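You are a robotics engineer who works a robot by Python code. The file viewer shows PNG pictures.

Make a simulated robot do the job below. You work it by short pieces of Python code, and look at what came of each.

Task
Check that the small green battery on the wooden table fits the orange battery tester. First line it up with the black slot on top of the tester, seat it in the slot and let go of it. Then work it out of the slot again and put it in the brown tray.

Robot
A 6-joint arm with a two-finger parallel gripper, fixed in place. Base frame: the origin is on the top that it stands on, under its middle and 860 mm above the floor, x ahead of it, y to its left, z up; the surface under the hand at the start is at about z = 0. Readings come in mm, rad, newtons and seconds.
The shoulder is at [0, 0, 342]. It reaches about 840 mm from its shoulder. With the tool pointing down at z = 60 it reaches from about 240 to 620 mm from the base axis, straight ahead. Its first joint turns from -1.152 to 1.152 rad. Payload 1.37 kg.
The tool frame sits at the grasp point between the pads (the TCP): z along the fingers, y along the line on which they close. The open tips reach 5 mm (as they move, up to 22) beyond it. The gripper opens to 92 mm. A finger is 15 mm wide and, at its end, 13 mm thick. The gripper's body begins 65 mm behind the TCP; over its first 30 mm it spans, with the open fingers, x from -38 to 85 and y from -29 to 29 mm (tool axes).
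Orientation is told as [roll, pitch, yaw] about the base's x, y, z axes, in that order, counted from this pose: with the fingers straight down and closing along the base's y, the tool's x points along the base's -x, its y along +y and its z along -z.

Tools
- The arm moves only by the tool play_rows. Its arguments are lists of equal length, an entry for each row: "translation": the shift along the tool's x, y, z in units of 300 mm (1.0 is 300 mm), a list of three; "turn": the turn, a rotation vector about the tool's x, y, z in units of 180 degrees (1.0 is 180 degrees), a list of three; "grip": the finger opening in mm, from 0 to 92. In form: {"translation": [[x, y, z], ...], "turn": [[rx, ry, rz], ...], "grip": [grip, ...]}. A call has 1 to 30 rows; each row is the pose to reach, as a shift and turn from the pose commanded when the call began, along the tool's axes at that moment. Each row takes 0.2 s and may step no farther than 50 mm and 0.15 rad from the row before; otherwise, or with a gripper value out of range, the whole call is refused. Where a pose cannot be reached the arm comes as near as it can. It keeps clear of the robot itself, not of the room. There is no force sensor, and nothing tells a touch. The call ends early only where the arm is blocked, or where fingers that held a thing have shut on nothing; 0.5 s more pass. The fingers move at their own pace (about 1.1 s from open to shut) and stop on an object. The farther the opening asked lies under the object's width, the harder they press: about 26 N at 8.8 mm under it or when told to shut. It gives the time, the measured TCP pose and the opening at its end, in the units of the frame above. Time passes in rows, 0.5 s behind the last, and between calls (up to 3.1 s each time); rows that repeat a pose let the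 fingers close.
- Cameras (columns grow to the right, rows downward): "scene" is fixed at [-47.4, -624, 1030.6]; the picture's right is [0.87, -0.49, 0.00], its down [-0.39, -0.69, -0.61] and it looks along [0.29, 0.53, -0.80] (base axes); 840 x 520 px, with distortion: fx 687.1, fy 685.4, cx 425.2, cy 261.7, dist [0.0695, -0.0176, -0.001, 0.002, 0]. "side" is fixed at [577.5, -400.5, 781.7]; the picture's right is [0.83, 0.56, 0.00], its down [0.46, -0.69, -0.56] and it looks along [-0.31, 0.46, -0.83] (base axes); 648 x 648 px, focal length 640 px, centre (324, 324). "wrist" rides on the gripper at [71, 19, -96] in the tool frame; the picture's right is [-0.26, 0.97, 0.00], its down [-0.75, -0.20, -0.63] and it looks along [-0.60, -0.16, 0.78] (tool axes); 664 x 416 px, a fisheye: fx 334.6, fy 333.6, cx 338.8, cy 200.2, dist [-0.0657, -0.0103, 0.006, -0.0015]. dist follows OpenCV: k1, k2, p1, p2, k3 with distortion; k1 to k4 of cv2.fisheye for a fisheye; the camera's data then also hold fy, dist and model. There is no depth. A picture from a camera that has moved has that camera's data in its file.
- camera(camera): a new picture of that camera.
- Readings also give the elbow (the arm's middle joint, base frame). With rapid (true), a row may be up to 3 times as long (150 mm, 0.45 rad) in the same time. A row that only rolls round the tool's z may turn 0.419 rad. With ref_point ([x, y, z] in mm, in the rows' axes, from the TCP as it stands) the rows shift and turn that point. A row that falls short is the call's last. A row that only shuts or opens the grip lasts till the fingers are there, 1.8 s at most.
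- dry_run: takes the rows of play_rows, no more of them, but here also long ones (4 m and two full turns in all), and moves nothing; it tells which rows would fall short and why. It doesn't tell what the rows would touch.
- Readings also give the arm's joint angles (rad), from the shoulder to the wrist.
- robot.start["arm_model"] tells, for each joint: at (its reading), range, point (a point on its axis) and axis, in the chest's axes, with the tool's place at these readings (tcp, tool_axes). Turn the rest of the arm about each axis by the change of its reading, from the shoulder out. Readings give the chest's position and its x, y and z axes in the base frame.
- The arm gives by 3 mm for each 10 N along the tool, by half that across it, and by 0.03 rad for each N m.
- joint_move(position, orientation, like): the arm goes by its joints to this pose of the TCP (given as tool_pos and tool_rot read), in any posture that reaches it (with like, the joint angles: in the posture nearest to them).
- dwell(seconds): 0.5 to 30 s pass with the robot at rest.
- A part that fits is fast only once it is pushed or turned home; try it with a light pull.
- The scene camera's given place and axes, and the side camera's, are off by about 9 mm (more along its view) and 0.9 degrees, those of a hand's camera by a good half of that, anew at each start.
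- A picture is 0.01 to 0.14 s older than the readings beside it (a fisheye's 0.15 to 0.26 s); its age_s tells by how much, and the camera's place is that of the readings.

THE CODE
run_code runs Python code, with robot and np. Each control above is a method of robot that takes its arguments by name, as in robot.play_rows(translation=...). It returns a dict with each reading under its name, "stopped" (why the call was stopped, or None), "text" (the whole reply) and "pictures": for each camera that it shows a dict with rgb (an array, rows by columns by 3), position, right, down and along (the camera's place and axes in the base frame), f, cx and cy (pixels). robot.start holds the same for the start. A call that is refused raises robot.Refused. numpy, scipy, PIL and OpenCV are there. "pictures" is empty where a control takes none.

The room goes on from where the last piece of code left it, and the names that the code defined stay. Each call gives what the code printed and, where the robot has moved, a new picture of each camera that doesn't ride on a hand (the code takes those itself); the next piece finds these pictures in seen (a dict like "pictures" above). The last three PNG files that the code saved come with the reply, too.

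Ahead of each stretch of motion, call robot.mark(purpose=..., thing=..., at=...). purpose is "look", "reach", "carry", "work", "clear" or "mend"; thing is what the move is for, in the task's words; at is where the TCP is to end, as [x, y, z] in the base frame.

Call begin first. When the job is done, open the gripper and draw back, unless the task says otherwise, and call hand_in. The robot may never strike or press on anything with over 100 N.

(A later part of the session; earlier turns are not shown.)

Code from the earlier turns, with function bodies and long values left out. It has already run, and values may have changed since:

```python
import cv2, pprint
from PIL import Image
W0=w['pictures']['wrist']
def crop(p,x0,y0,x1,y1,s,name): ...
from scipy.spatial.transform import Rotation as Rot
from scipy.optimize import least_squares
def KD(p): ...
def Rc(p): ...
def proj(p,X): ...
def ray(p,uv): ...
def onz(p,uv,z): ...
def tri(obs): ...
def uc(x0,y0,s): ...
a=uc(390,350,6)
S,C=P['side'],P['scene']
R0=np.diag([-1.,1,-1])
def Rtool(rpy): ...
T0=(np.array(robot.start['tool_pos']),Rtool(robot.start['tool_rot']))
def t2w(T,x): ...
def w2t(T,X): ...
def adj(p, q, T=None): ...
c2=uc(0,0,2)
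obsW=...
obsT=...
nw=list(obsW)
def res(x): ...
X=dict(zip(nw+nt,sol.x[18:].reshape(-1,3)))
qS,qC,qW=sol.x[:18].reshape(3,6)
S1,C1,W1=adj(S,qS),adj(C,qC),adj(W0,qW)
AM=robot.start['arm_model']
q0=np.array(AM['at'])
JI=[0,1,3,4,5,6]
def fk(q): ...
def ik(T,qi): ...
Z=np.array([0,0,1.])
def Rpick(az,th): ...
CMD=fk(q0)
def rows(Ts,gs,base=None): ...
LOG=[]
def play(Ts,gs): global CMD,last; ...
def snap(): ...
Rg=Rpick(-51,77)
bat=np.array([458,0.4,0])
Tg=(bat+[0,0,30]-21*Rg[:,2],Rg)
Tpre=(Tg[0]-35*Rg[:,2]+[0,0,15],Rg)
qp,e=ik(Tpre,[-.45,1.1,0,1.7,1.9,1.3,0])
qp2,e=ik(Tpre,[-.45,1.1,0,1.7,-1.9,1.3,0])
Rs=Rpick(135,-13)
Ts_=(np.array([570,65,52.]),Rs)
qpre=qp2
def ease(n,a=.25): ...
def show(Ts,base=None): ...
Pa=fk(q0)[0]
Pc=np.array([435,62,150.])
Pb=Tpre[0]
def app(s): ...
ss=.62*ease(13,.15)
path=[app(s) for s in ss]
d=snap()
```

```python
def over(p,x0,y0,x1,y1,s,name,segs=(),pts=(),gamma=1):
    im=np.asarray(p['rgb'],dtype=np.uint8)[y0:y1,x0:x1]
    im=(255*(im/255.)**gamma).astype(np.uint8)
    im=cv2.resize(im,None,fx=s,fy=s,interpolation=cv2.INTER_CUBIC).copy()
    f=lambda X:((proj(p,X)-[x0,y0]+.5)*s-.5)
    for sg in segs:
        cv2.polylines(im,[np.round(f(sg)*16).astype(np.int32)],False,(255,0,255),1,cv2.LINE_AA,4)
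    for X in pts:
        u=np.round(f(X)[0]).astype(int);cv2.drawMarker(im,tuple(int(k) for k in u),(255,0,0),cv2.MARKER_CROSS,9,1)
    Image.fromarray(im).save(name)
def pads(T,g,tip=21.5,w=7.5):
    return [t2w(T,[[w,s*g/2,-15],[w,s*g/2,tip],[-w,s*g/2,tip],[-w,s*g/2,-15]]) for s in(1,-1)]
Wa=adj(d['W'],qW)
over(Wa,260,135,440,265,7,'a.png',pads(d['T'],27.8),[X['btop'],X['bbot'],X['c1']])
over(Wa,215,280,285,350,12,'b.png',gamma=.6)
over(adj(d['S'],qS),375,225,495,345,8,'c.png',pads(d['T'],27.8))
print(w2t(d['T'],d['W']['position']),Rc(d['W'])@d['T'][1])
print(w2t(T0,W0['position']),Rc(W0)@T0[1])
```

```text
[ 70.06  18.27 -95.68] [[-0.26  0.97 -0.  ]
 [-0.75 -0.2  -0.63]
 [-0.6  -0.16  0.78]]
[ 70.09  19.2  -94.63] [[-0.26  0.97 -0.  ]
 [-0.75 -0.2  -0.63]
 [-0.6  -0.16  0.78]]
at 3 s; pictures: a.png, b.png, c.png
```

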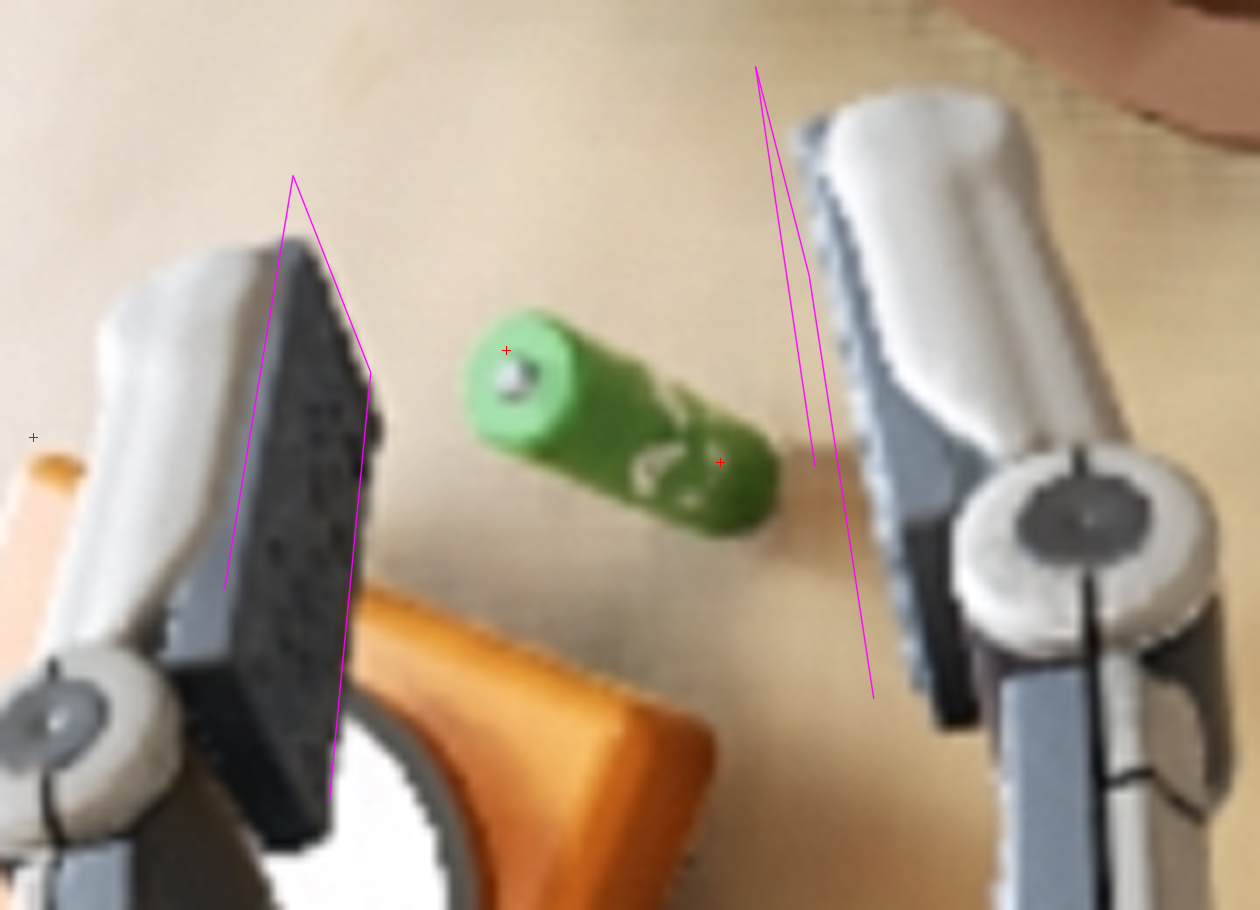

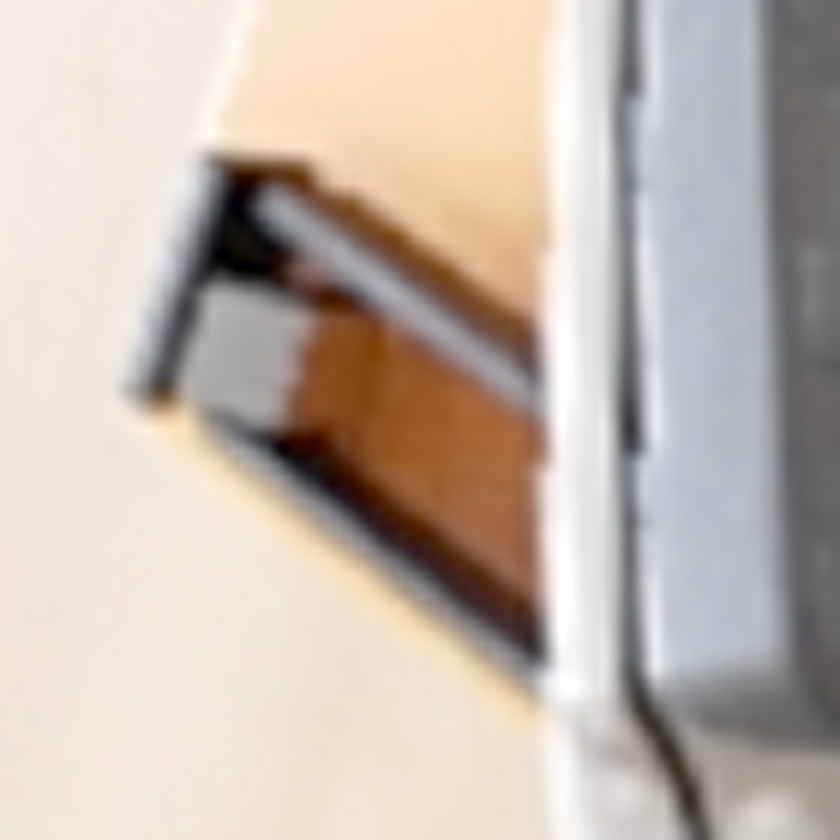

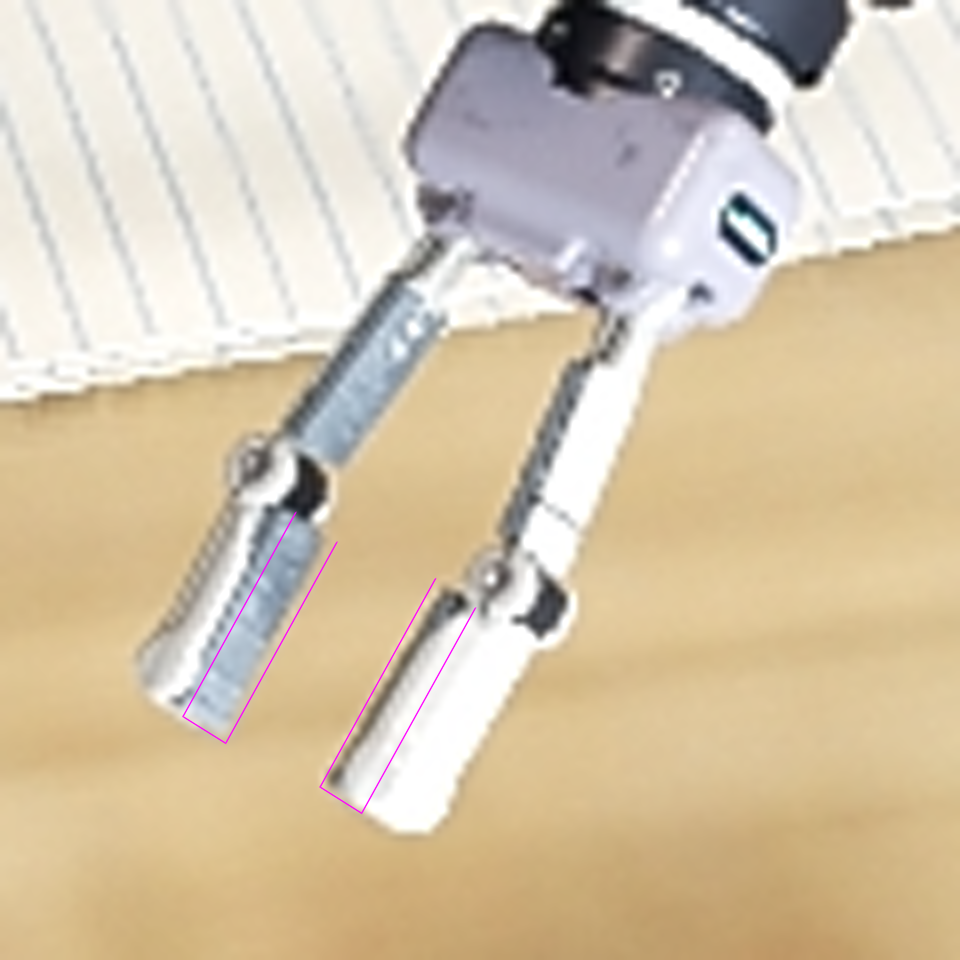

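```python
Rm=Rot.from_matrix([Rc(l['W'])@l['T'][1] for l in LOG]).mean().as_matrix(); pm=np.array([70.6,18.9,-95.6])
def wcam(T,q):
    o=dict(W0);o['position']=t2w(T,pm);o['right'],o['down'],o['along']=Rm@T[1].T
    return adj(o,q)
def basepose(l):
    return (.6*l['T'][0]+.4*l['cmd'][0],Rot.from_matrix([l['T'][1],l['cmd'][1]]).mean([.6,.4]).as_matrix())
# observations: (camera, snapshot, function(params,T)->world point, uv, sigma)
PAR={n:X[n].copy() for n in nw}
PAR.update(pad=np.array([6.5,13.9,21.,-14]),cap=np.array([8,22.,-16]),cap0=np.array([54.,-32.]),led=np.array([-28.5,-82.8]),ring=np.array([-32.]))
OBS=[]
def wp(n): return lambda P,T:P[n]
for n,o in obsW.items():
    for k,uv in o: OBS.append((k,0,wp(n),uv,1.5 if n in('wt','yt','c1','c3') else .5,n))
def tp(f): return lambda P,T:t2w(T,f(P))
for k,uv in obsT['tipL']: OBS.append((k,0,tp(lambda P:[0,46,P['pad'][2]-P['cap'][2]+P['cap0'][1]]),uv,.7,'tipL'))
for k,uv in obsT['led']: OBS.append((k,0,tp(lambda P:[0,*P['led']]),uv,.5,'led'))
for k,uv in obsT['ring']: OBS.append((k,0,tp(lambda P:[P['ring'][0]*.129,P['ring'][0],-194]),uv,1,'ring'))
w1=uc(260,135,7);s1=uc(375,225,8)
for sg,uv in((-1,c2(358,578)),(1,c2(1061,452))): OBS.append(('W',0,tp(lambda P,sg=sg:[P['cap'][0],sg*P['cap0'][0],P['cap0'][1]]),uv,1,'cap0'))
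for k,sg,uv in(('W',-1,w1(50,718)),('W',1,w1(1085,519)),('S',1,s1(250,462)),('S',-1,s1(492,578))): OBS.append((k,1,tp(lambda P,sg=sg:P['cap']*[1,sg,1]),uv,.5,'cap'))
for sx,sy,zi,uv in((1,-1,2,w1(303,238)),(-1,-1,2,w1(385,412)),(1,1,2,w1(793,128)),(1,-1,3,w1(232,660)),(-1,-1,3,w1(332,838))):
    OBS.append(('W',1,tp(lambda P,sx=sx,sy=sy,zi=zi:[sx*P['pad'][0],sy*P['pad'][1],P['pad'][zi]]),uv,1,'pad'))
OBS.append(('S',1,tp(lambda P:[0,P['pad'][1],P['pad'][2]]),s1(203,722),.7,'padS'))
OBS.append(('S',1,tp(lambda P:[0,*P['led']]),s1(747,229),.5,'led'))
OBS+=[('W',1,wp('btop'),w1(513,378),.5,'btop'),('W',1,wp('bbot'),w1(727,478),.7,'bbot'),('W',1,wp('c1'),w1(40,462),2,'c1')]
PRI=[lambda P:[P['bbot'][2]/.7,*((P['bbot']-P['btop'])[:2]/.1),(P['pad'][1]-13.9)/.3,(P['pad'][2]-21.3)/1,(P['cap0'][0]-P['cap'][1]-32.1)/.3]]
def BA(verbose=True):
    global qS,qC,qW,TT,S1,C1
    names=list(PAR);sz=np.cumsum([0]+[len(PAR[n]) for n in names]);N=len(LOG);bp=[basepose(l) for l in LOG]
    def unpack(x):
        P={n:x[18+6*N+sz[i]:18+6*N+sz[i+1]] for i,n in enumerate(names)}
        dT=x[18:18+6*N].reshape(N,6)
        Ts=[(b_[0]+e[:3],Rot.from_rotvec(e[3:]).as_matrix()@b_[1]) for b_,e in zip(bp,dT)]
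        return P,dT,Ts
    def res(x,dbg=False):
        P,dT,Ts=unpack(x);cs={'S':adj(S,x[:6]),'C':adj(C,x[6:12])};ws=[wcam(T,x[12:18]) for T in Ts];r=[]
        for k,i,f,uv,sg,n in OBS:
            e=proj(ws[i] if k=='W' else cs[k],f(P,Ts[i]))[0]-uv;r+=list(e/sg)
            if dbg and np.linalg.norm(e)/sg>2: print(' res',k,i,n,e)
        r+=list(x[:12]/np.tile([5,5,8,.009,.009,.009],2))+list(x[12:18]/[3,3,4,.006,.006,.006])+list((dT/[.5,.5,.5,.002,.002,.002]).ravel())
        for f in PRI: r+=list(f(P))
        return np.array(r)
    x0=np.r_[qS,qC,qW,np.zeros(6*N),np.concatenate([PAR[n] for n in names])]
    s=least_squares(res,x0,x_scale='jac',loss='soft_l1',f_scale=2);res(s.x,True)
    P,dT,TT=unpack(s.x);PAR.update(P);qS,qC,qW=s.x[:18].reshape(3,6);S1,C1=adj(S,qS),adj(C,qC)
    sd=np.sqrt(np.diag(np.linalg.pinv(s.jac.T@s.jac)))
    print('cost',s.cost,len(s.fun)-len(s.x));print(s.x[:18].reshape(3,6)*[1,1,1,57.3,57.3,57.3]);print(dT*[1,1,1,57.3,57.3,57.3])
    for i,n in enumerate(names): print(n,P[n],sd[18+6*N+sz[i]:18+6*N+sz[i+1]])
def cam(i,k):
    if k=='W':
        o=wcam(TT[i] if 0<=i<len(TT) else basepose(LOG[i]),qW);o['rgb']=LOG[i]['W']['rgb'];return o
    return adj(LOG[i][k],qS if k=='S' else qC)
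BA()
for z in (35,45,55): print(z,[onz(cam(1,'W'),c2(*uv),z)[:2] for uv in[(850,305),(915,311),(580,168)]],[onz(S1,uv,z)[:2] for uv in[(372,355),(372,465)]])
```

```text
res W 1 pad [ 2.5  -0.22]
cost 18.80442576837168 65
[[ 1.36 -0.42 -2.77  0.02 -0.33  0.19]
 [-1.6   0.74 -6.03  0.61  0.43 -0.08]
 [-1.97 -5.38 -1.34  0.21 -0.28 -0.02]]
[[ 0.36 -0.07 -0.2   0.02 -0.05  0.01]
 [-0.34  0.08  0.28 -0.01 -0.01 -0.02]]
btop [458.19  -0.35  47.97] [0.71 0.75 0.88]
bbot [458.17  -0.36  -0.21] [0.71 0.75 0.64]
btn [552.8   -2.43  27.33] [0.97 0.98 1.32]
dial [519.46  31.73  25.87] [0.91 0.97 1.35]
plus [543.51  92.07  23.31] [0.97 1.1  1.51]
c1 [537.11 -38.96  19.36] [1.56 1.39 2.16]
c3 [551.14 108.65  21.35] [1.91 2.1  3.35]
wt [471.99 344.29  -2.5 ] [2.3  5.2  5.78]
yt [502.83 375.6    2.06] [2.51 5.58 5.82]
pad [  6.68  14.58  21.17 -14.67] [0.25 0.24 0.7  0.86]
cap [  7.58  24.13 -17.5 ] [0.54 0.29 0.83]
cap0 [ 56.04 -35.03] [0.48 0.93]
led [-28.67 -83.15] [0.68 0.84]
ring [-31.45] [1.62]
35 [array([392.41,   2.58]), array([373.73,  15.58]), array([ 471.01, -126.98])] [array([387.74,  13.1 ]), array([ 469.76, -121.55])]
45 [array([391.7 ,   7.35]), array([373.94,  19.7 ]), array([ 466.43, -115.84])] [array([390.3 ,   7.58]), array([ 471.23, -125.28])]
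55 [array([390.99,  12.11]), array([374.15,  23.83]), array([ 461.84, -104.69])] [array([392.86,   2.05]), array([ 472.69, -129.  ])]
at 3 s; pictures: none, as the robot has not moved
```

```python
print('tester corner',onz(cam(1,'W'),w1(665,715),23),onz(cam(1,'W'),w1(380,590),23))
path=[app(s) for s in .62+.38*ease(9,.2)]
play(path,28)
d=snap()
Wa=cam(2,'W')
crop(d['W'],0,0,664,416,2,'c.png')
over(Wa,260,85,440,215,7,'a.png',pads(basepose(d),29,21.2,6.7),[PAR['btop'],PAR['bbot']])
u=proj(Wa,[573,62,30])[0].astype(int);print(u)
over(Wa,max(u[0]-55,0),u[1]-50,u[0]+55,u[1]+50,9,'b.png',gamma=.6)
```

```text
tester corner [465.18  29.67  23.  ] [492.73   1.88  23.  ]
time_s: 5.3
tool_pos: [424.5, 43.0, 57.7]
tool_rot: [-0.018, 1.344, 2.236]
gripper_width: 27.8
joint angles: [-0.559, 1.367, 0.0, 1.878, -1.719, 1.358, 0.106]
elbow: [303.3, 189.4, 383.6]
joints allow a turn about the tool's z of: [2.793, -2.967]
chest position: [0.5, -0.1, 341.9]
chest axes: [[1.0, 0.0, 0.0], [0.0, 1.0, 0.0], [0.0, 0.0, 1.0]]
cmd [423.66  42.8   57.6 ] meas-cmd [0.84 0.2  0.1 ] rot deg [ 0.14 -0.18  0.12] fk-cmd [-0.31  0.82  0.24]
[170 176]
at 5 s; pictures: scene, side, c.png, a.png, b.png
```

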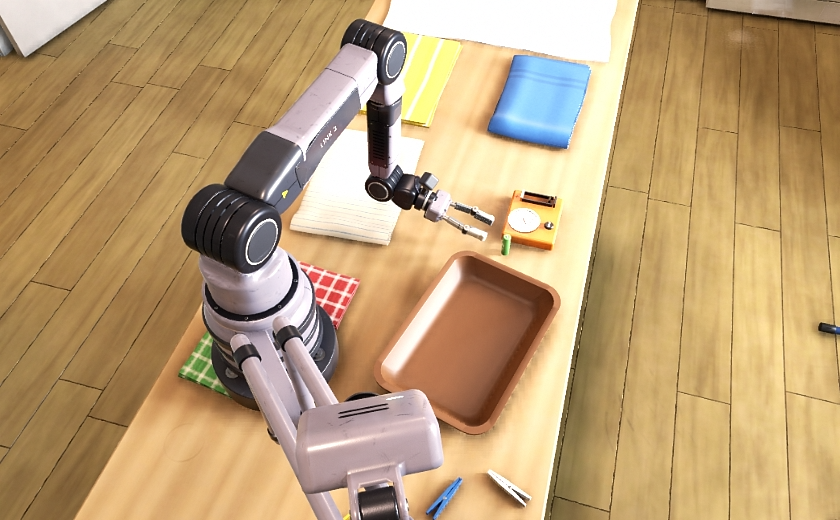

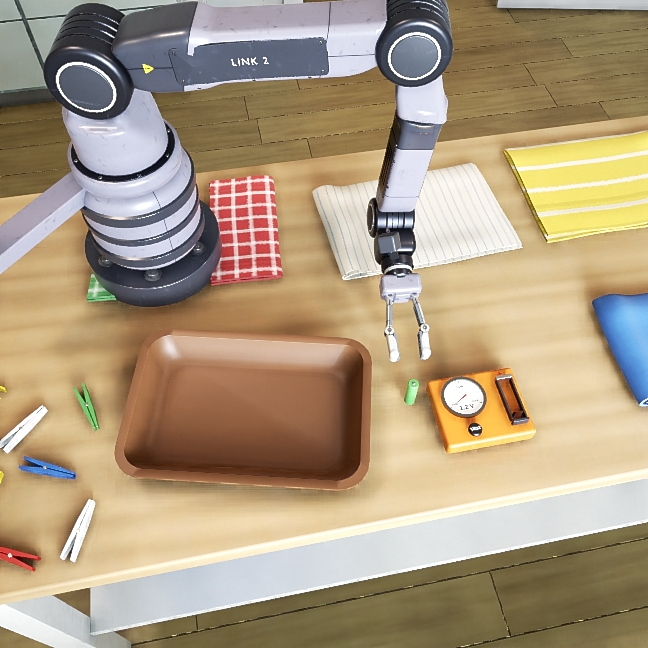

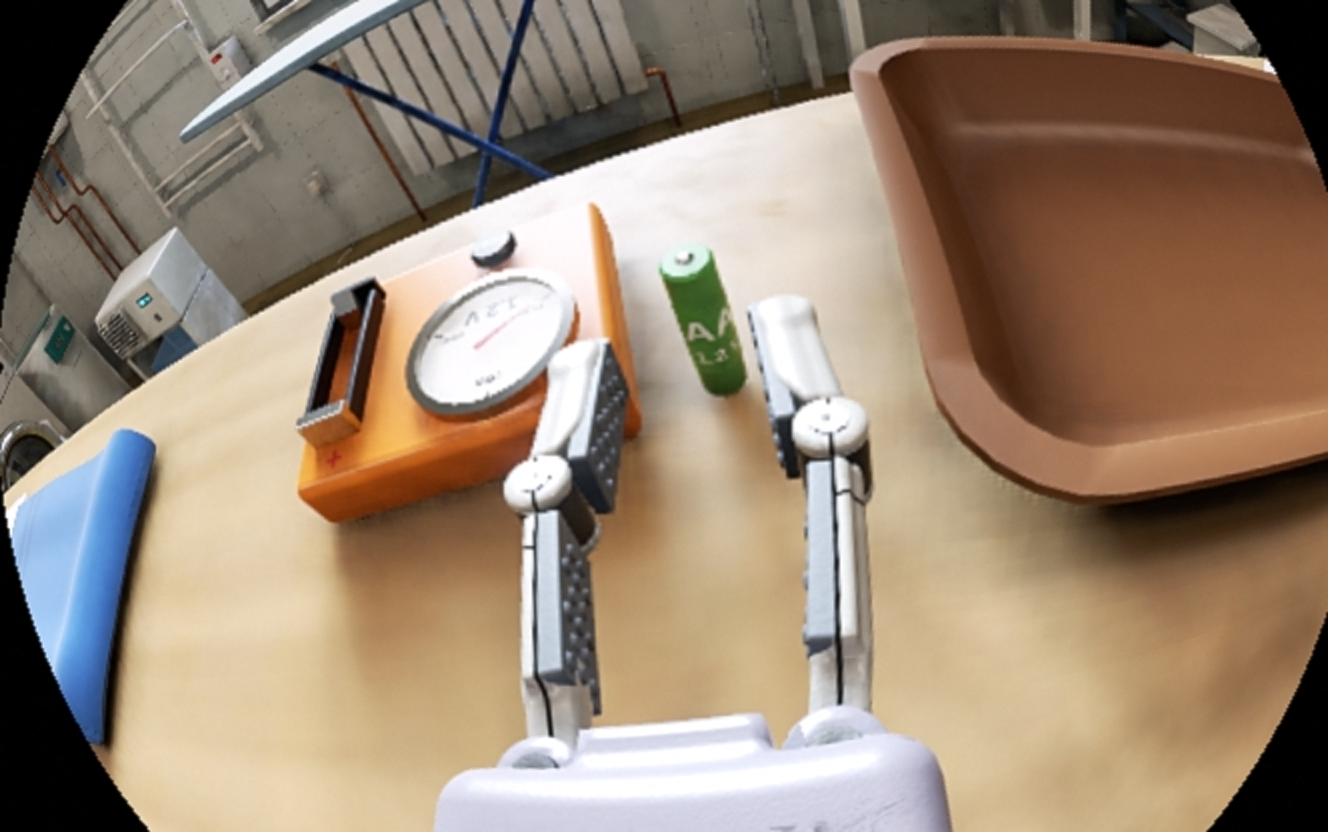

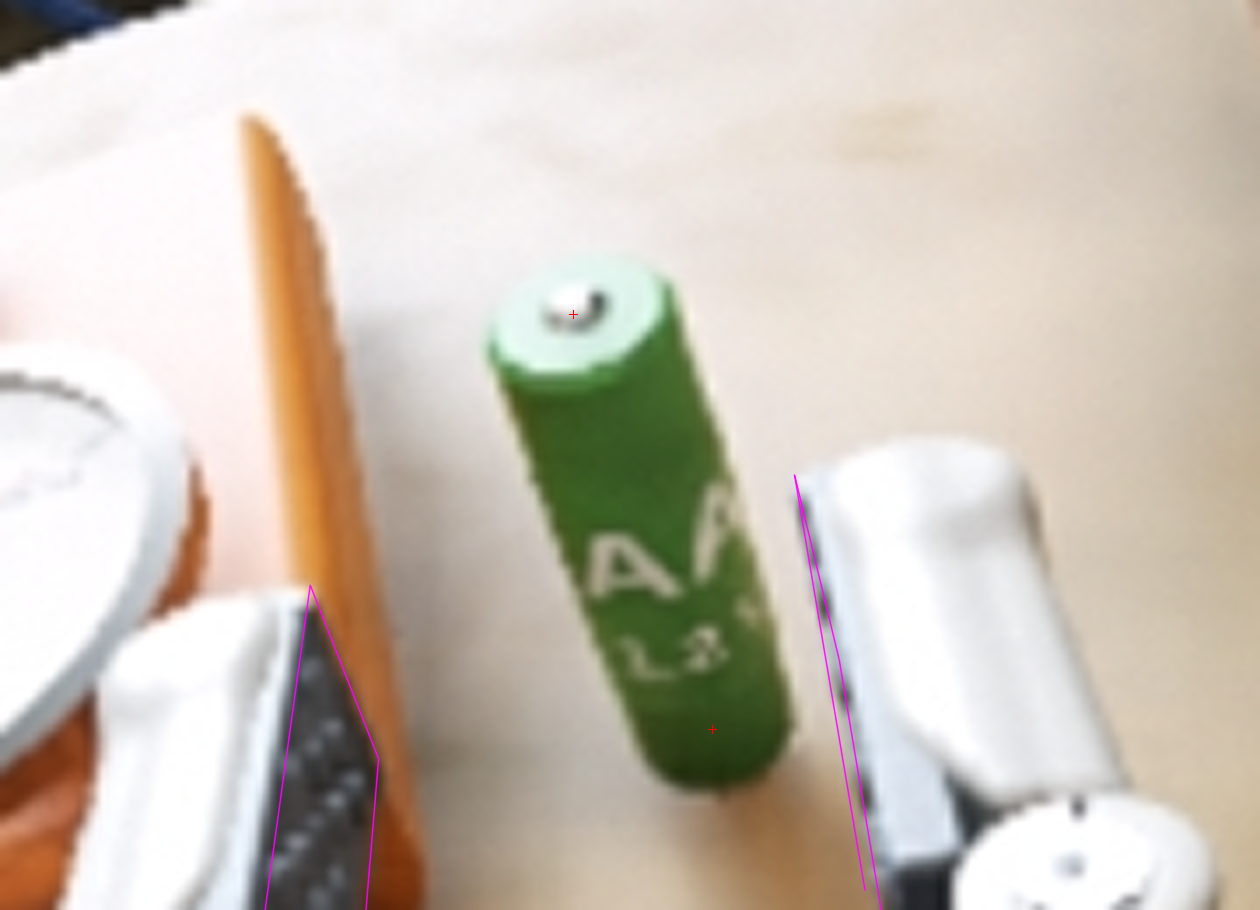

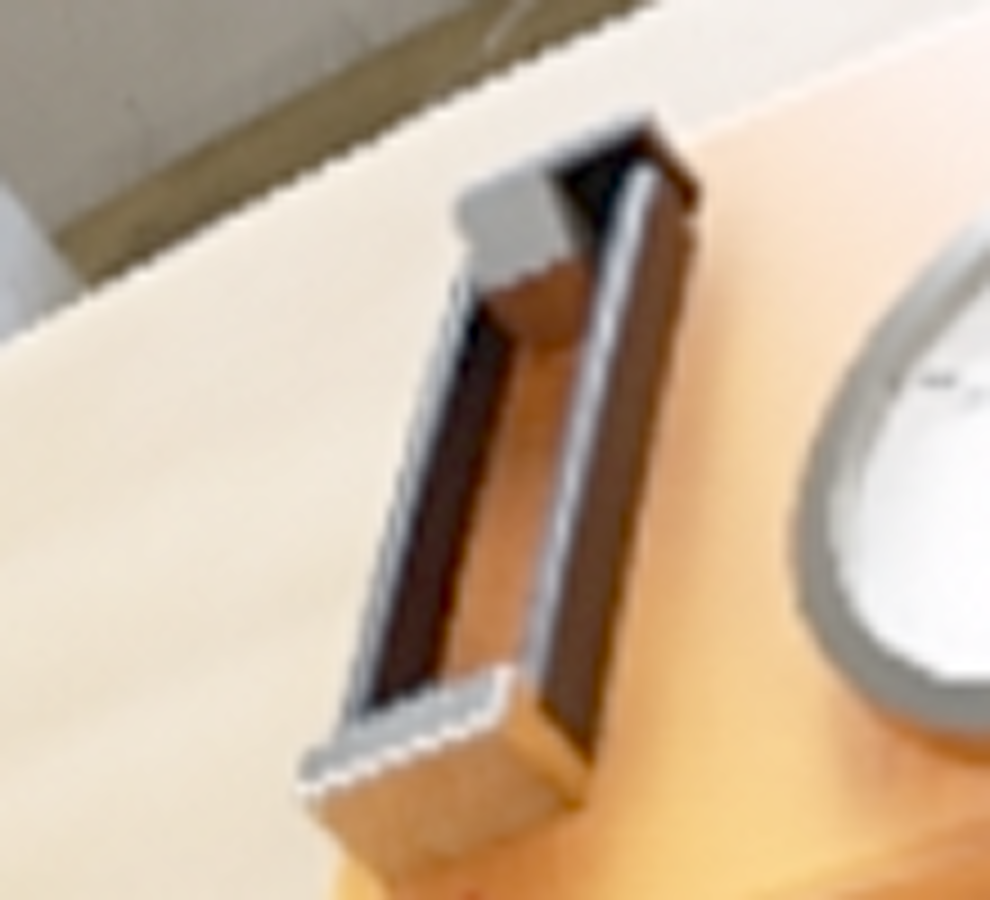

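```python
PAR['slot']=np.array([573,62,23,-45.])  # centre, floor z, azimuth plus->minus
PAR['sl']=np.array([32.,28.,30.,10.,7.8]) # half length outer, plus inner, minus inner, wo, wi
PAR['sh']=np.array([12.,13.,7.5]) # hp, hm, hs
PAR['spr']=np.array([20.,8.,26.,14.,4.5]) # knee s,h, top s,h, half width
def SF(P):
    az=np.radians(P['slot'][3]);e1=np.array([np.cos(az),np.sin(az),0]);return P['slot'][:3],np.c_[e1,np.cross(Z,e1),Z]
def sv(P):
    L,p1,m1,wo,wi=P['sl'];hp,hm,hs=P['sh'];sa,ha,sb,hb,ws=P['spr']
    return dict(sp0=-L,sp1=-p1,sm1=m1,sm0=L,wo=wo,wi=wi,hp=hp,hm=hm,hs=hs,sa=sa,ha=ha,sb=sb,hb=hb,ws=ws)
def sp(e):
    co=compile(e,'','eval');return lambda P,T:t2w(SF(P),eval(co,sv(P)))
def addS(k,i,f,dd,sg=.7):
    for e,uv in dd.items(): OBS.append((k,i,sp(e),f(*uv),sg,e))
addS('W',2,uc(115,126,9),{'sp0,wo,hp':(297,790),'sp0,-wo,hp':(503,718),'sp1,-wo,hp':(520,665),'sp0,-wo,0':(580,806),'sp0,wo,0':(388,886),'sp1,-wo,0':(592,765),'sp1,-wo,hs':(543,700),'sm1,-wo,hs':(657,172),'sm1,-wo,0':(697,215),'sm1,-wo,hm':(645,122),'sm0,-wo,hm':(652,108),'sa,ws,ha':(488,295),'sa,-ws,ha':(578,255),'sb,ws,hb':(455,205),'sb,-ws,hb':(545,168),'sm1,-wi,hs':(632,172)})
addS('W',1,uc(215,280,12),{'sm1,-wo,hm':(222,160),'sm0,-wo,hm':(200,155),'sm1,-wo,0':(312,170),'sm1,wo,hm':(145,402),'sm0,wo,hm':(125,390),'sm1,-wo,hs':(262,178),'sm1,-wi,hs':(252,205),'sb,-ws,hb':(208,280),'sa,-ws,ha':(315,310),'sa,ws,ha':(280,430),'sb,ws,hb':(172,392)})
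addS('S',0,a,{'sp0,-wo,hp':(637,158),'sp0,wo,hp':(727,146),'sm0,-wo,hm':(741,428),'sm0,wo,hm':(833,413),'sm0,-wo,0':(733,452)},1)
w2=uc(260,85,7)
OBS+=[('W',2,wp('btop'),w2(572,302),.5,'btop'),('W',2,wp('bbot'),w2(716,730),.7,'bbot'),('W',2,wp('plus'),c2(334,459),.7,'plus'),('W',2,wp('btn'),c2(492,244),1,'btn')]
BA()
def box(s0,s1,y0,y1,z0,z1):
    return [[[s0,y0,z],[s1,y0,z],[s1,y1,z],[s0,y1,z],[s0,y0,z]] for z in(z0,z1)]+[[[s,y,z0],[s,y,z1]] for s in(s0,s1) for y in(y0,y1)]
def slotsegs():
    v=sv(PAR);g=lambda e:eval(e,dict(v,box=box))
    L=g('box(sp0,sp1,-wo,wo,0,hp)+box(sm1,sm0,-wo,wo,0,hm)+box(sp1,sm1,wi,wo,0,hs)+box(sp1,sm1,-wo,-wi,0,hs)+[[[sa,ws,0],[sa,ws,ha],[sb,ws,hb],[sb,-ws,hb],[sa,-ws,ha],[sa,-ws,0],[sa,ws,0]],[[sa,ws,ha],[sa,-ws,ha]]]')
    return [t2w(SF(PAR),l) for l in L]
over(cam(2,'W'),115,126,225,226,9,'a.png',slotsegs(),gamma=.6)
over(cam(1,'W'),215,280,285,350,12,'b.png',slotsegs(),gamma=.6)
over(cam(2,'S'),480,360,545,435,12,'c.png',slotsegs(),gamma=.6)
```

```text
res W 1 pad [ 2.5  -0.22]
cost 33.35856473610427 120
[[ 2.25 -0.98 -2.66  0.06 -0.27  0.23]
 [-1.53 -0.02 -5.78  0.64  0.44 -0.07]
 [-1.9  -5.24 -1.18  0.18 -0.24 -0.05]]
[[ 0.4  -0.07 -0.2   0.02 -0.06  0.04]
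 [-0.34 -0.17  0.43 -0.03 -0.04 -0.13]
 [-0.05  0.23 -0.08  0.01  0.03  0.06]]
btop [458.14  -0.39  48.59] [0.56 0.59 0.65]
bbot [458.12  -0.39  -0.3 ] [0.57 0.59 0.61]
btn [552.73  -2.4   27.65] [0.86 0.72 0.94]
dial [519.36  31.71  26.06] [0.83 0.82 1.24]
plus [543.39  92.06  22.94] [0.88 0.77 0.98]
c1 [536.93 -39.11  19.86] [1.49 1.29 2.11]
c3 [550.96 108.52  21.62] [1.87 2.01 3.27]
wt [471.69 343.55  -1.85] [2.25 5.02 5.61]
yt [502.45 374.75   2.75] [2.45 5.36 5.61]
pad [  6.66  14.57  21.05 -14.74] [0.25 0.23 0.64 0.8 ]
cap [  7.61  24.06 -17.64] [0.53 0.25 0.79]
cap0 [ 55.91 -35.12] [0.44 0.88]
led [-28.53 -83.27] [0.67 0.81]
ring [-31.2] [1.59]
slot [573.23  62.49  22.83 -44.69] [0.9  0.7  0.91 0.43]
sl [33.8  29.28 31.25 10.36  7.19] [0.36 0.55 0.51 0.2  0.56]
sh [10.9  10.76  6.72] [0.48 0.56 0.5 ]
spr [19.26  9.16 23.9  16.    4.97] [0.67 0.65 0.68 0.65 0.24]
at 5 s; pictures: a.png, b.png, c.png
```

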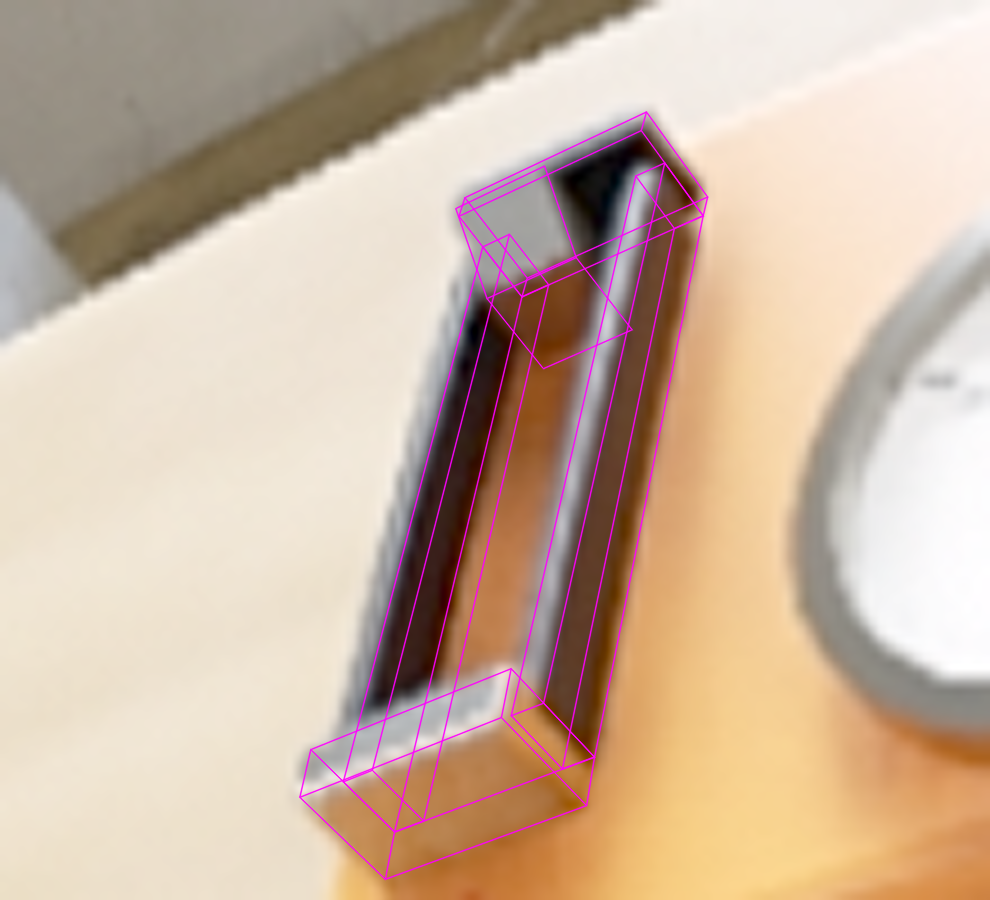

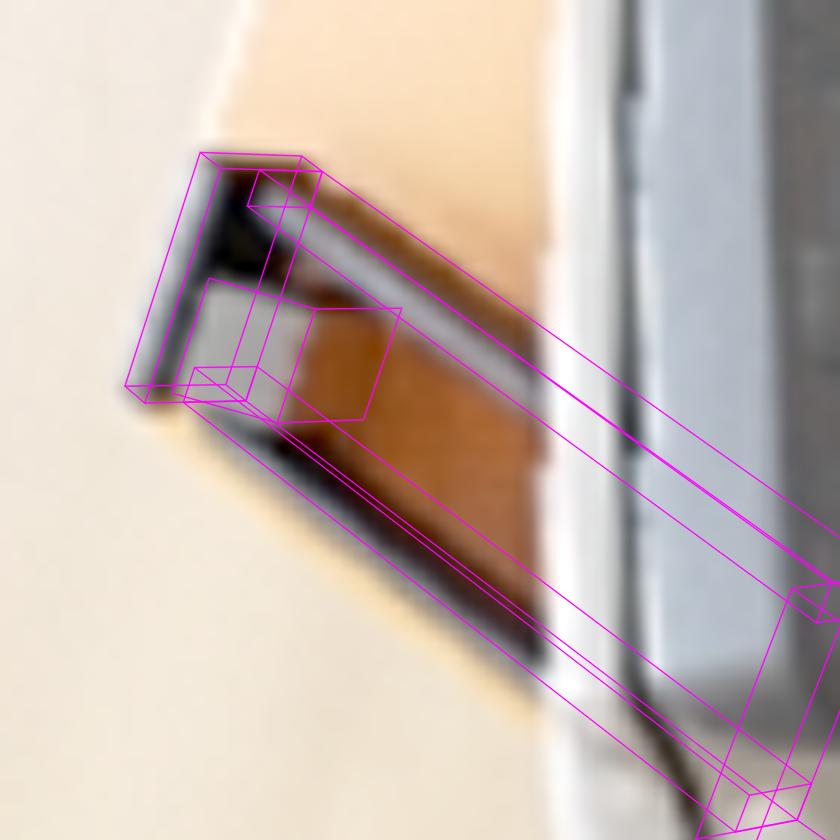

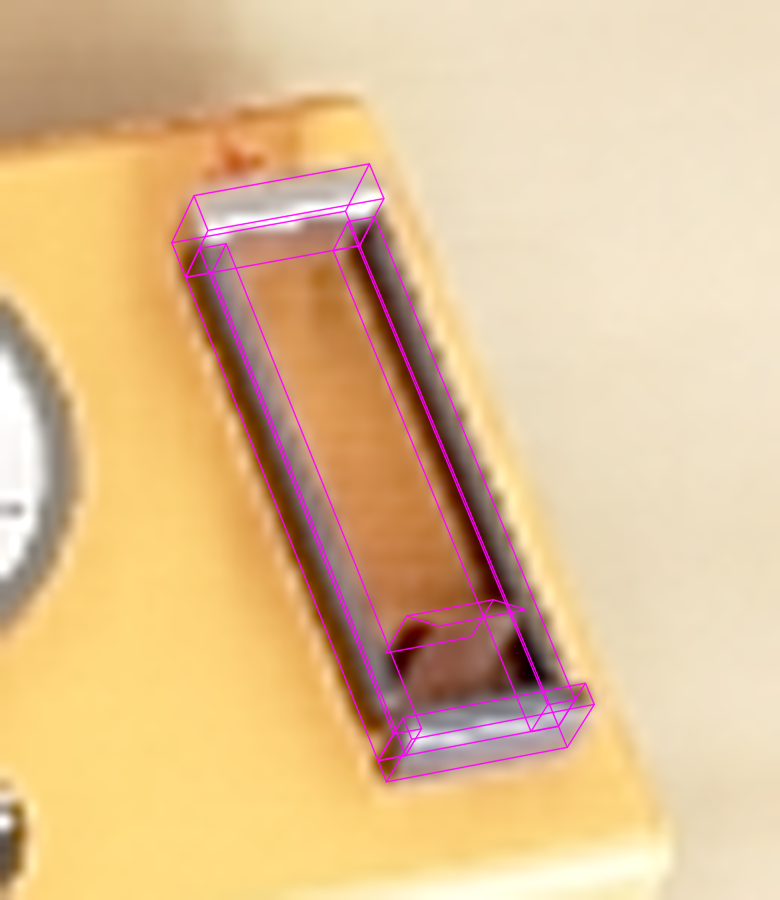

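```python
from scipy.spatial.transform import Slerp
def lerp(A,B,ss):
    sl=Slerp([0,1],Rot.from_matrix([A[1],B[1]]))
    return [(A[0]+(B[0]-A[0])*s,sl(min(max(s,0),1)).as_matrix()) for s in ss]
print('tester bottom corner',onz(cam(2,'W'),c2(640,430),0))
Rg=Rpick(-51,80); bat=np.r_[PAR['btop'][:2],0]
off=TT[2][0]-CMD[0];print(off)
Tg=(bat+[0,0,31.5]-21.8*Rg[:,2]-off,Rg)
path=lerp(CMD,Tg,ease(7,.3));show(path)
robot.mark(purpose='reach',thing='small green battery',at=Tg[0].round(1).tolist())
play(path,23)
d=snap()
def cyl(p0,u,r=7.15,L=48.8):
    u=np.array(u,float);u/=np.linalg.norm(u);e=np.cross(u,[.3,.9,.1]);e/=np.linalg.norm(e);f=np.cross(u,e);t=np.linspace(0,2*np.pi,40)[:,None]
    return [np.array(p0)+u*l+r*(np.cos(t)*e+np.sin(t)*f) for l in(0,L)]+[np.array([p0,p0+u*L])]
Wa=cam(3,'W')
over(Wa,270,95,430,225,7,'a.png',pads(basepose(d),24,21.4,6.7)+cyl(PAR['bbot'],Z))
u=proj(Wa,[573,62,30])[0].astype(int);print(u)
over(Wa,max(u[0]-55,0),u[1]-60,u[0]+55,u[1]+60,8,'b.png',gamma=.6)
over(cam(3,'C'),440,195,540,275,10,'c.png',pads(basepose(d),24,21.4,6.7)+cyl(PAR['bbot'],Z))
```

```text
tester bottom corner [470.33  26.72   0.  ]
[ 0.45  0.35 -0.02]
[424.66  41.5   56.51] tip [438.16  24.83  51.62] cube [376.39 101.11  35.04] step 2.0 0.003
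[427.65  37.59  53.26] tip [441.17  20.89  48.53] cube [379.48  97.06  31.2 ] step 5.9 0.008
[431.83  32.12  48.72] tip [445.38  15.38  44.22] cube [383.81  91.41  25.85] step 8.2 0.011
[436.01  26.64  44.17] tip [449.59   9.86  39.9 ] cube [388.16  85.73  20.49] step 8.3 0.011
[440.19  21.17  39.63] tip [453.8    4.36  35.59] cube [392.49  80.07  15.14] step 8.2 0.011
[443.18  17.25  36.38] tip [456.81   0.42  32.51] cube [395.6   76.01  11.31] step 5.9 0.008
[444.18  15.95  35.3 ] tip [457.81  -0.89  31.48] cube [396.64  74.65  10.03] step 2.0 0.003
time_s: 7.1
tool_pos: [444.2, 16.4, 35.2]
tool_rot: [-0.008, 1.395, 2.245]
gripper_width: 23.2
joint angles: [-0.469, 1.457, 0.0, 1.78, -1.799, 1.415, 0.096]
elbow: [319.2, 162.9, 350.0]
joints allow a turn about the tool's z of: [2.793, -2.967]
chest position: [0.5, -0.1, 341.9]
chest axes: [[1.0, 0.0, 0.0], [0.0, 1.0, 0.0], [0.0, 0.0, 1.0]]
cmd [444.18  15.95  35.3 ] meas-cmd [ 0.02  0.45 -0.1 ] rot deg [ 0.11 -0.02  0.08] fk-cmd [ 0.01 -0.14 -0.17]
[138 196]
at 7 s; pictures: scene, side, a.png, b.png, c.png
```

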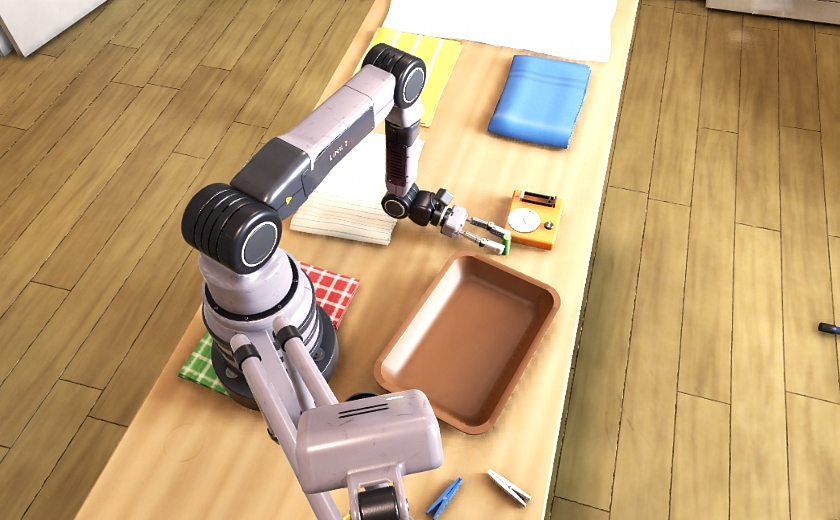

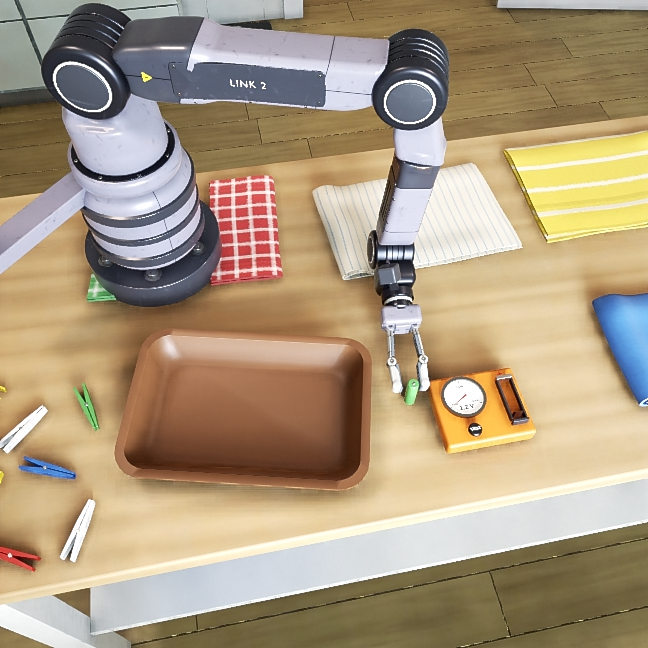

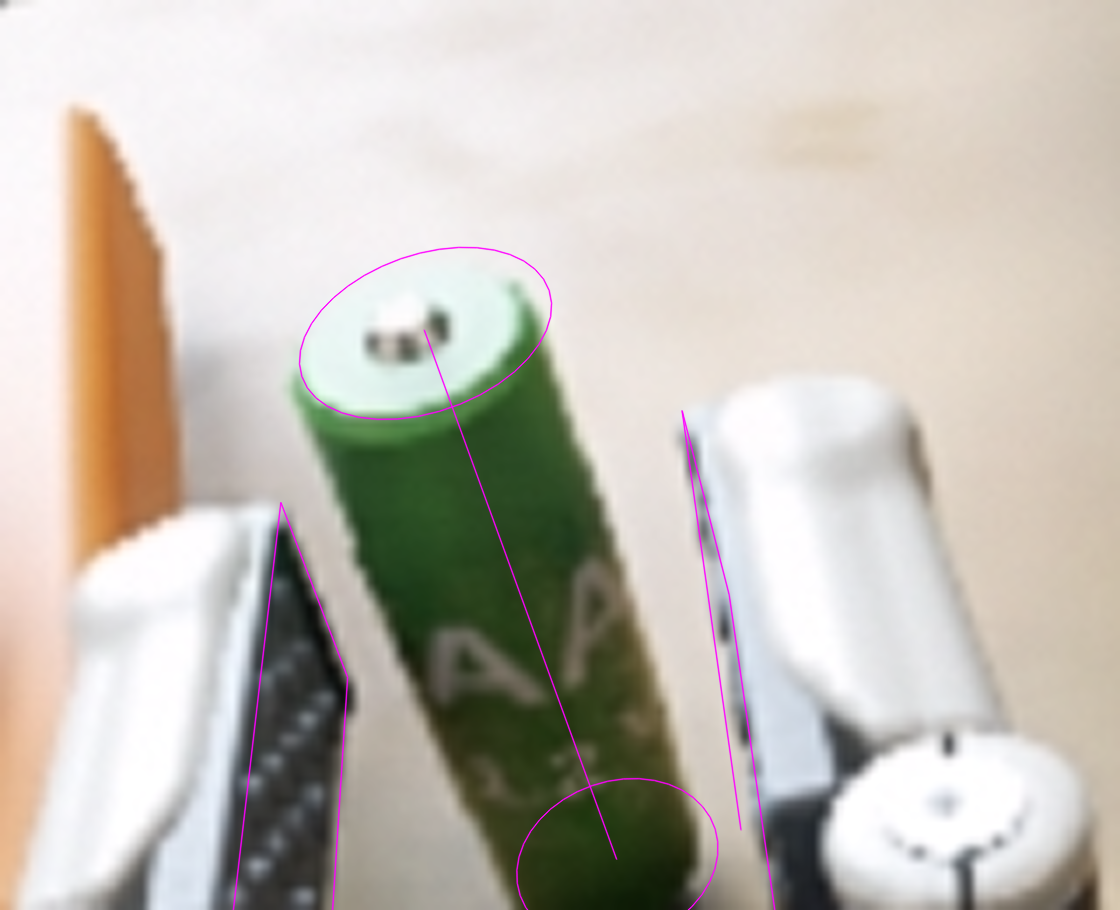

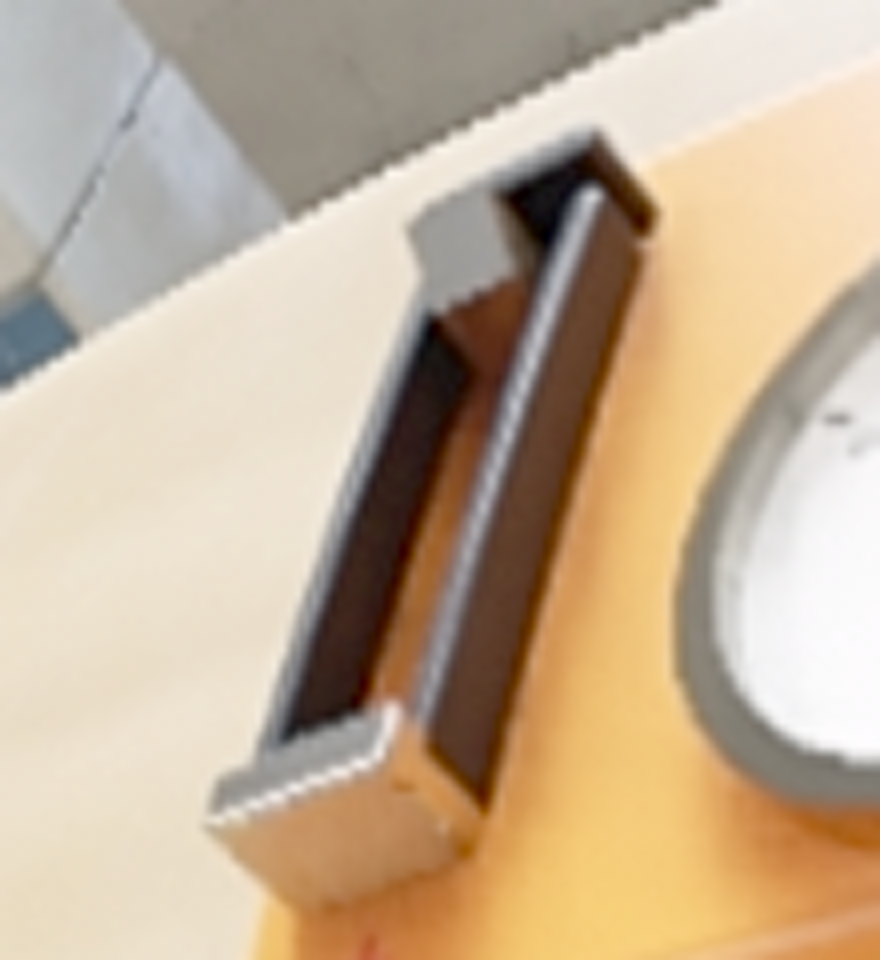

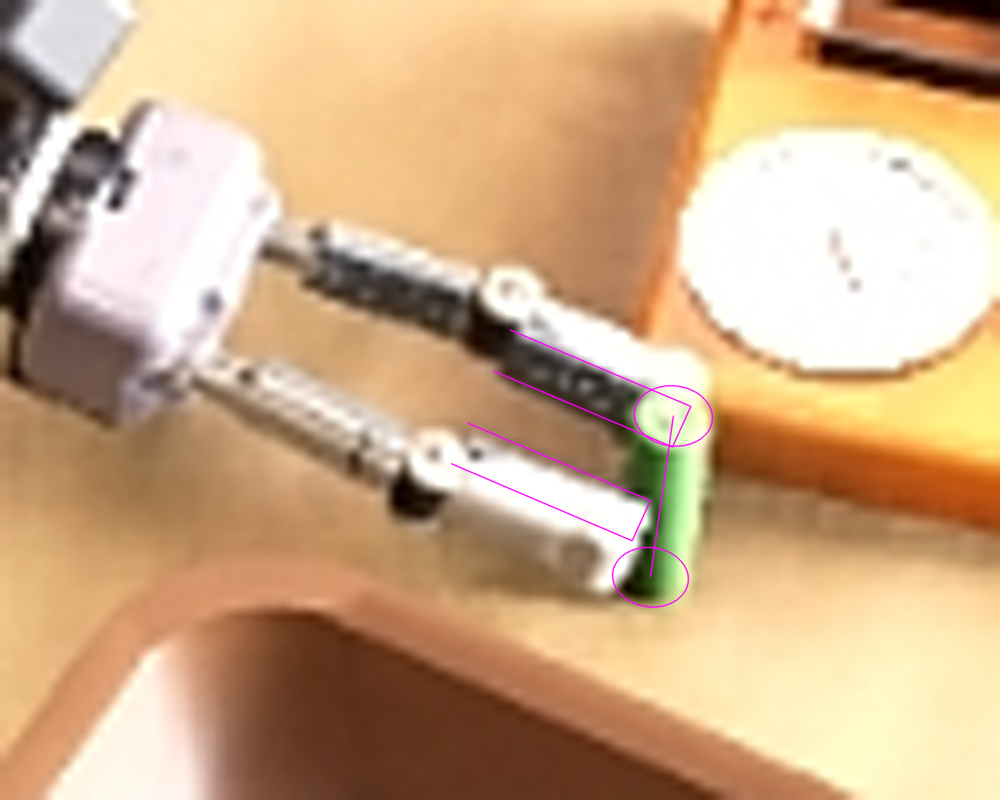

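```python
w3=uc(270,95,7)
PAR['wside']=np.array([9.8])
def sv(P):
    L,p1,m1,wo,wi=P['sl'];hp,hm,hs=P['sh'];sa,ha,sb,hb,ws=P['spr']
    return dict(sp0=-L,sp1=-p1,sm1=m1,sm0=L,wo=wo,wi=wi,hp=hp,hm=hm,hs=hs,sa=sa,ha=ha,sb=sb,hb=hb,ws=ws,w2=P['wside'][0])
for j,o in enumerate(OBS):
    if o[5] in('sp1,-wo,hs','sm1,-wo,hs'):
        e=o[5].replace('wo','w2');OBS[j]=(o[0],o[1],sp(e),o[3],o[4],e)
f3=uc(83,136,8)
addS('W',3,f3,{'sp0,wo,hp':(206,823),'sp0,-wo,hp':(382,757),'sp1,-wo,hp':(400,703),'sp1,wo,hp':(221,778),'sp0,-wo,0':(472,852),'sp0,wo,0':(298,918),'sp1,-wo,0':(488,812),'sp1,-w2,hs':(430,738),'sm1,-w2,hs':(604,190),'sm1,-wi,hs':(584,186),'sm1,-wo,0':(657,228),'sm1,-wo,hm':(592,137),'sm0,-wo,hm':(599,125),'sa,ws,ha':(442,317),'sa,-ws,ha':(520,270),'sb,ws,hb':(409,230),'sb,-ws,hb':(488,190)})
# edge observations (point slides along the edge)
ne=0
def addE(k,i,uv,y,z,s0,sg=.6):
    global ne
    n='e%d'%ne;ne+=1;PAR[n]=np.array([float(s0)]);co=compile('s,%s,%s'%(y,z),'','eval')
    OBS.append((k,i,lambda P,T:t2w(SF(P),eval(co,dict(sv(P),s=P[n][0]))),uv,sg,n+y+z))
addE('W',3,f3(275,738),'wi','hs',-27);addE('W',3,f3(416,340),'wi','hs',14);addE('W',3,f3(255,745),'w2','hs',-27);addE('W',3,f3(390,365),'w2','hs',14)
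addE('W',3,f3(365,695),'wi','0',-15);addE('W',3,f3(465,385),'wi','0',15);addE('W',3,f3(412,710),'-wi','hs',-27);addE('W',3,f3(638,262),'-w2','0',28)
f2=uc(115,126,9)
addE('W',2,f2(362,708),'wi','hs',-27);addE('W',2,f2(470,320),'wi','hs',14);addE('W',2,f2(440,675),'wi','0',-18);addE('W',2,f2(513,350),'wi','0',15)
f1=uc(215,280,12)
addE('W',1,f1(535,672),'wi','hs',-10);addE('W',1,f1(535,625),'wi','0',-10);addE('W',1,f1(530,380),'-w2','hs',0);addE('W',1,f1(530,418),'-wi','hs',0)
OBS+=[('W',3,wp('btop'),w3(404,320),.5,'btop'),('W',3,wp('bbot'),w3(602,868),1,'bbot')]
BA()
print('battery in tool',w2t(TT[3],PAR['bbot']+[0,0,31.8]),w2t(TT[3],PAR['btop']))
over(cam(3,'W'),270,110,430,250,7,'a.png',pads(TT[3],24,21.4,6.7)+cyl(PAR['bbot'],Z,7.1,48))
over(cam(3,'W'),83,136,193,256,8,'b.png',slotsegs(),gamma=.6)
```

```text
res W 1 pad [ 2.49 -0.22]
 res W 2 sm1,-w2,hs [ 0.24 -1.52]
 res W 3 sp1,-wo,0 [-0.07 -1.59]
 res W 3 sm1,-w2,hs [ 0.31 -1.68]
 res W 3 sm1,-wo,hm [-0.62  1.56]
cost 62.87321495361137 173
[[ 2.53 -1.35 -1.93  0.08 -0.27  0.28]
 [-1.35  0.16 -4.91  0.62  0.44 -0.05]
 [-1.96 -5.19 -0.91  0.2  -0.27 -0.02]]
[[ 0.43 -0.   -0.24  0.05 -0.06  0.04]
 [-0.24 -0.14  0.55 -0.05 -0.08 -0.13]
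 [ 0.15  0.51  0.39  0.06 -0.04  0.02]
 [-0.32 -0.35 -0.58 -0.06  0.13  0.06]]
btop [458.29  -0.01  48.92] [0.53 0.55 0.6 ]
bbot [458.28  -0.01  -0.28] [0.53 0.55 0.59]
btn [552.75  -2.05  28.04] [0.82 0.7  0.91]
dial [519.4   32.02  26.42] [0.79 0.8  1.23]
plus [543.34  92.25  23.48] [0.85 0.75 0.94]
c1 [536.95 -38.73  20.19] [1.47 1.27 2.1 ]
c3 [550.91 108.76  22.04] [1.85 2.   3.26]
wt [471.58 343.41  -1.3 ] [2.24 5.   5.59]
yt [502.28 374.59   3.33] [2.43 5.34 5.58]
pad [  6.64  14.53  20.86 -14.83] [0.24 0.23 0.63 0.78]
cap [  7.61  23.97 -17.75] [0.53 0.25 0.79]
cap0 [ 55.77 -35.14] [0.44 0.87]
led [-28.43 -83.36] [0.67 0.8 ]
ring [-31.13] [1.59]
slot [573.18  62.84  23.67 -44.75] [0.83 0.66 0.79 0.32]
sl [33.78 29.42 30.7  10.66  8.48] [0.3  0.39 0.41 0.16 0.21]
sh [10.72 10.58  7.35] [0.29 0.4  0.24]
spr [19.81  8.41 23.95 15.25  4.96] [0.49 0.41 0.5  0.4  0.19]
wside [10.63] [0.26]
e0 [-23.7] [0.55]
e1 [19.4] [0.67]
e2 [-23.77] [0.56]
e3 [17.2] [0.67]
e4 [-13.76] [0.56]
e5 [20.8] [0.68]
e6 [-26.31] [0.54]
e7 [27.25] [0.72]
e8 [-23.38] [0.62]
e9 [19.98] [0.77]
e10 [-14.27] [0.64]
e11 [22.95] [0.79]
e12 [-9.82] [0.69]
e13 [-3.13] [0.85]
e14 [-0.71] [0.71]
e15 [-1.95] [0.72]
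battery in tool [ 0.66 -1.17 21.63] [17.79 -1.15 18.59]
at 7 s; pictures: a.png, b.png
```

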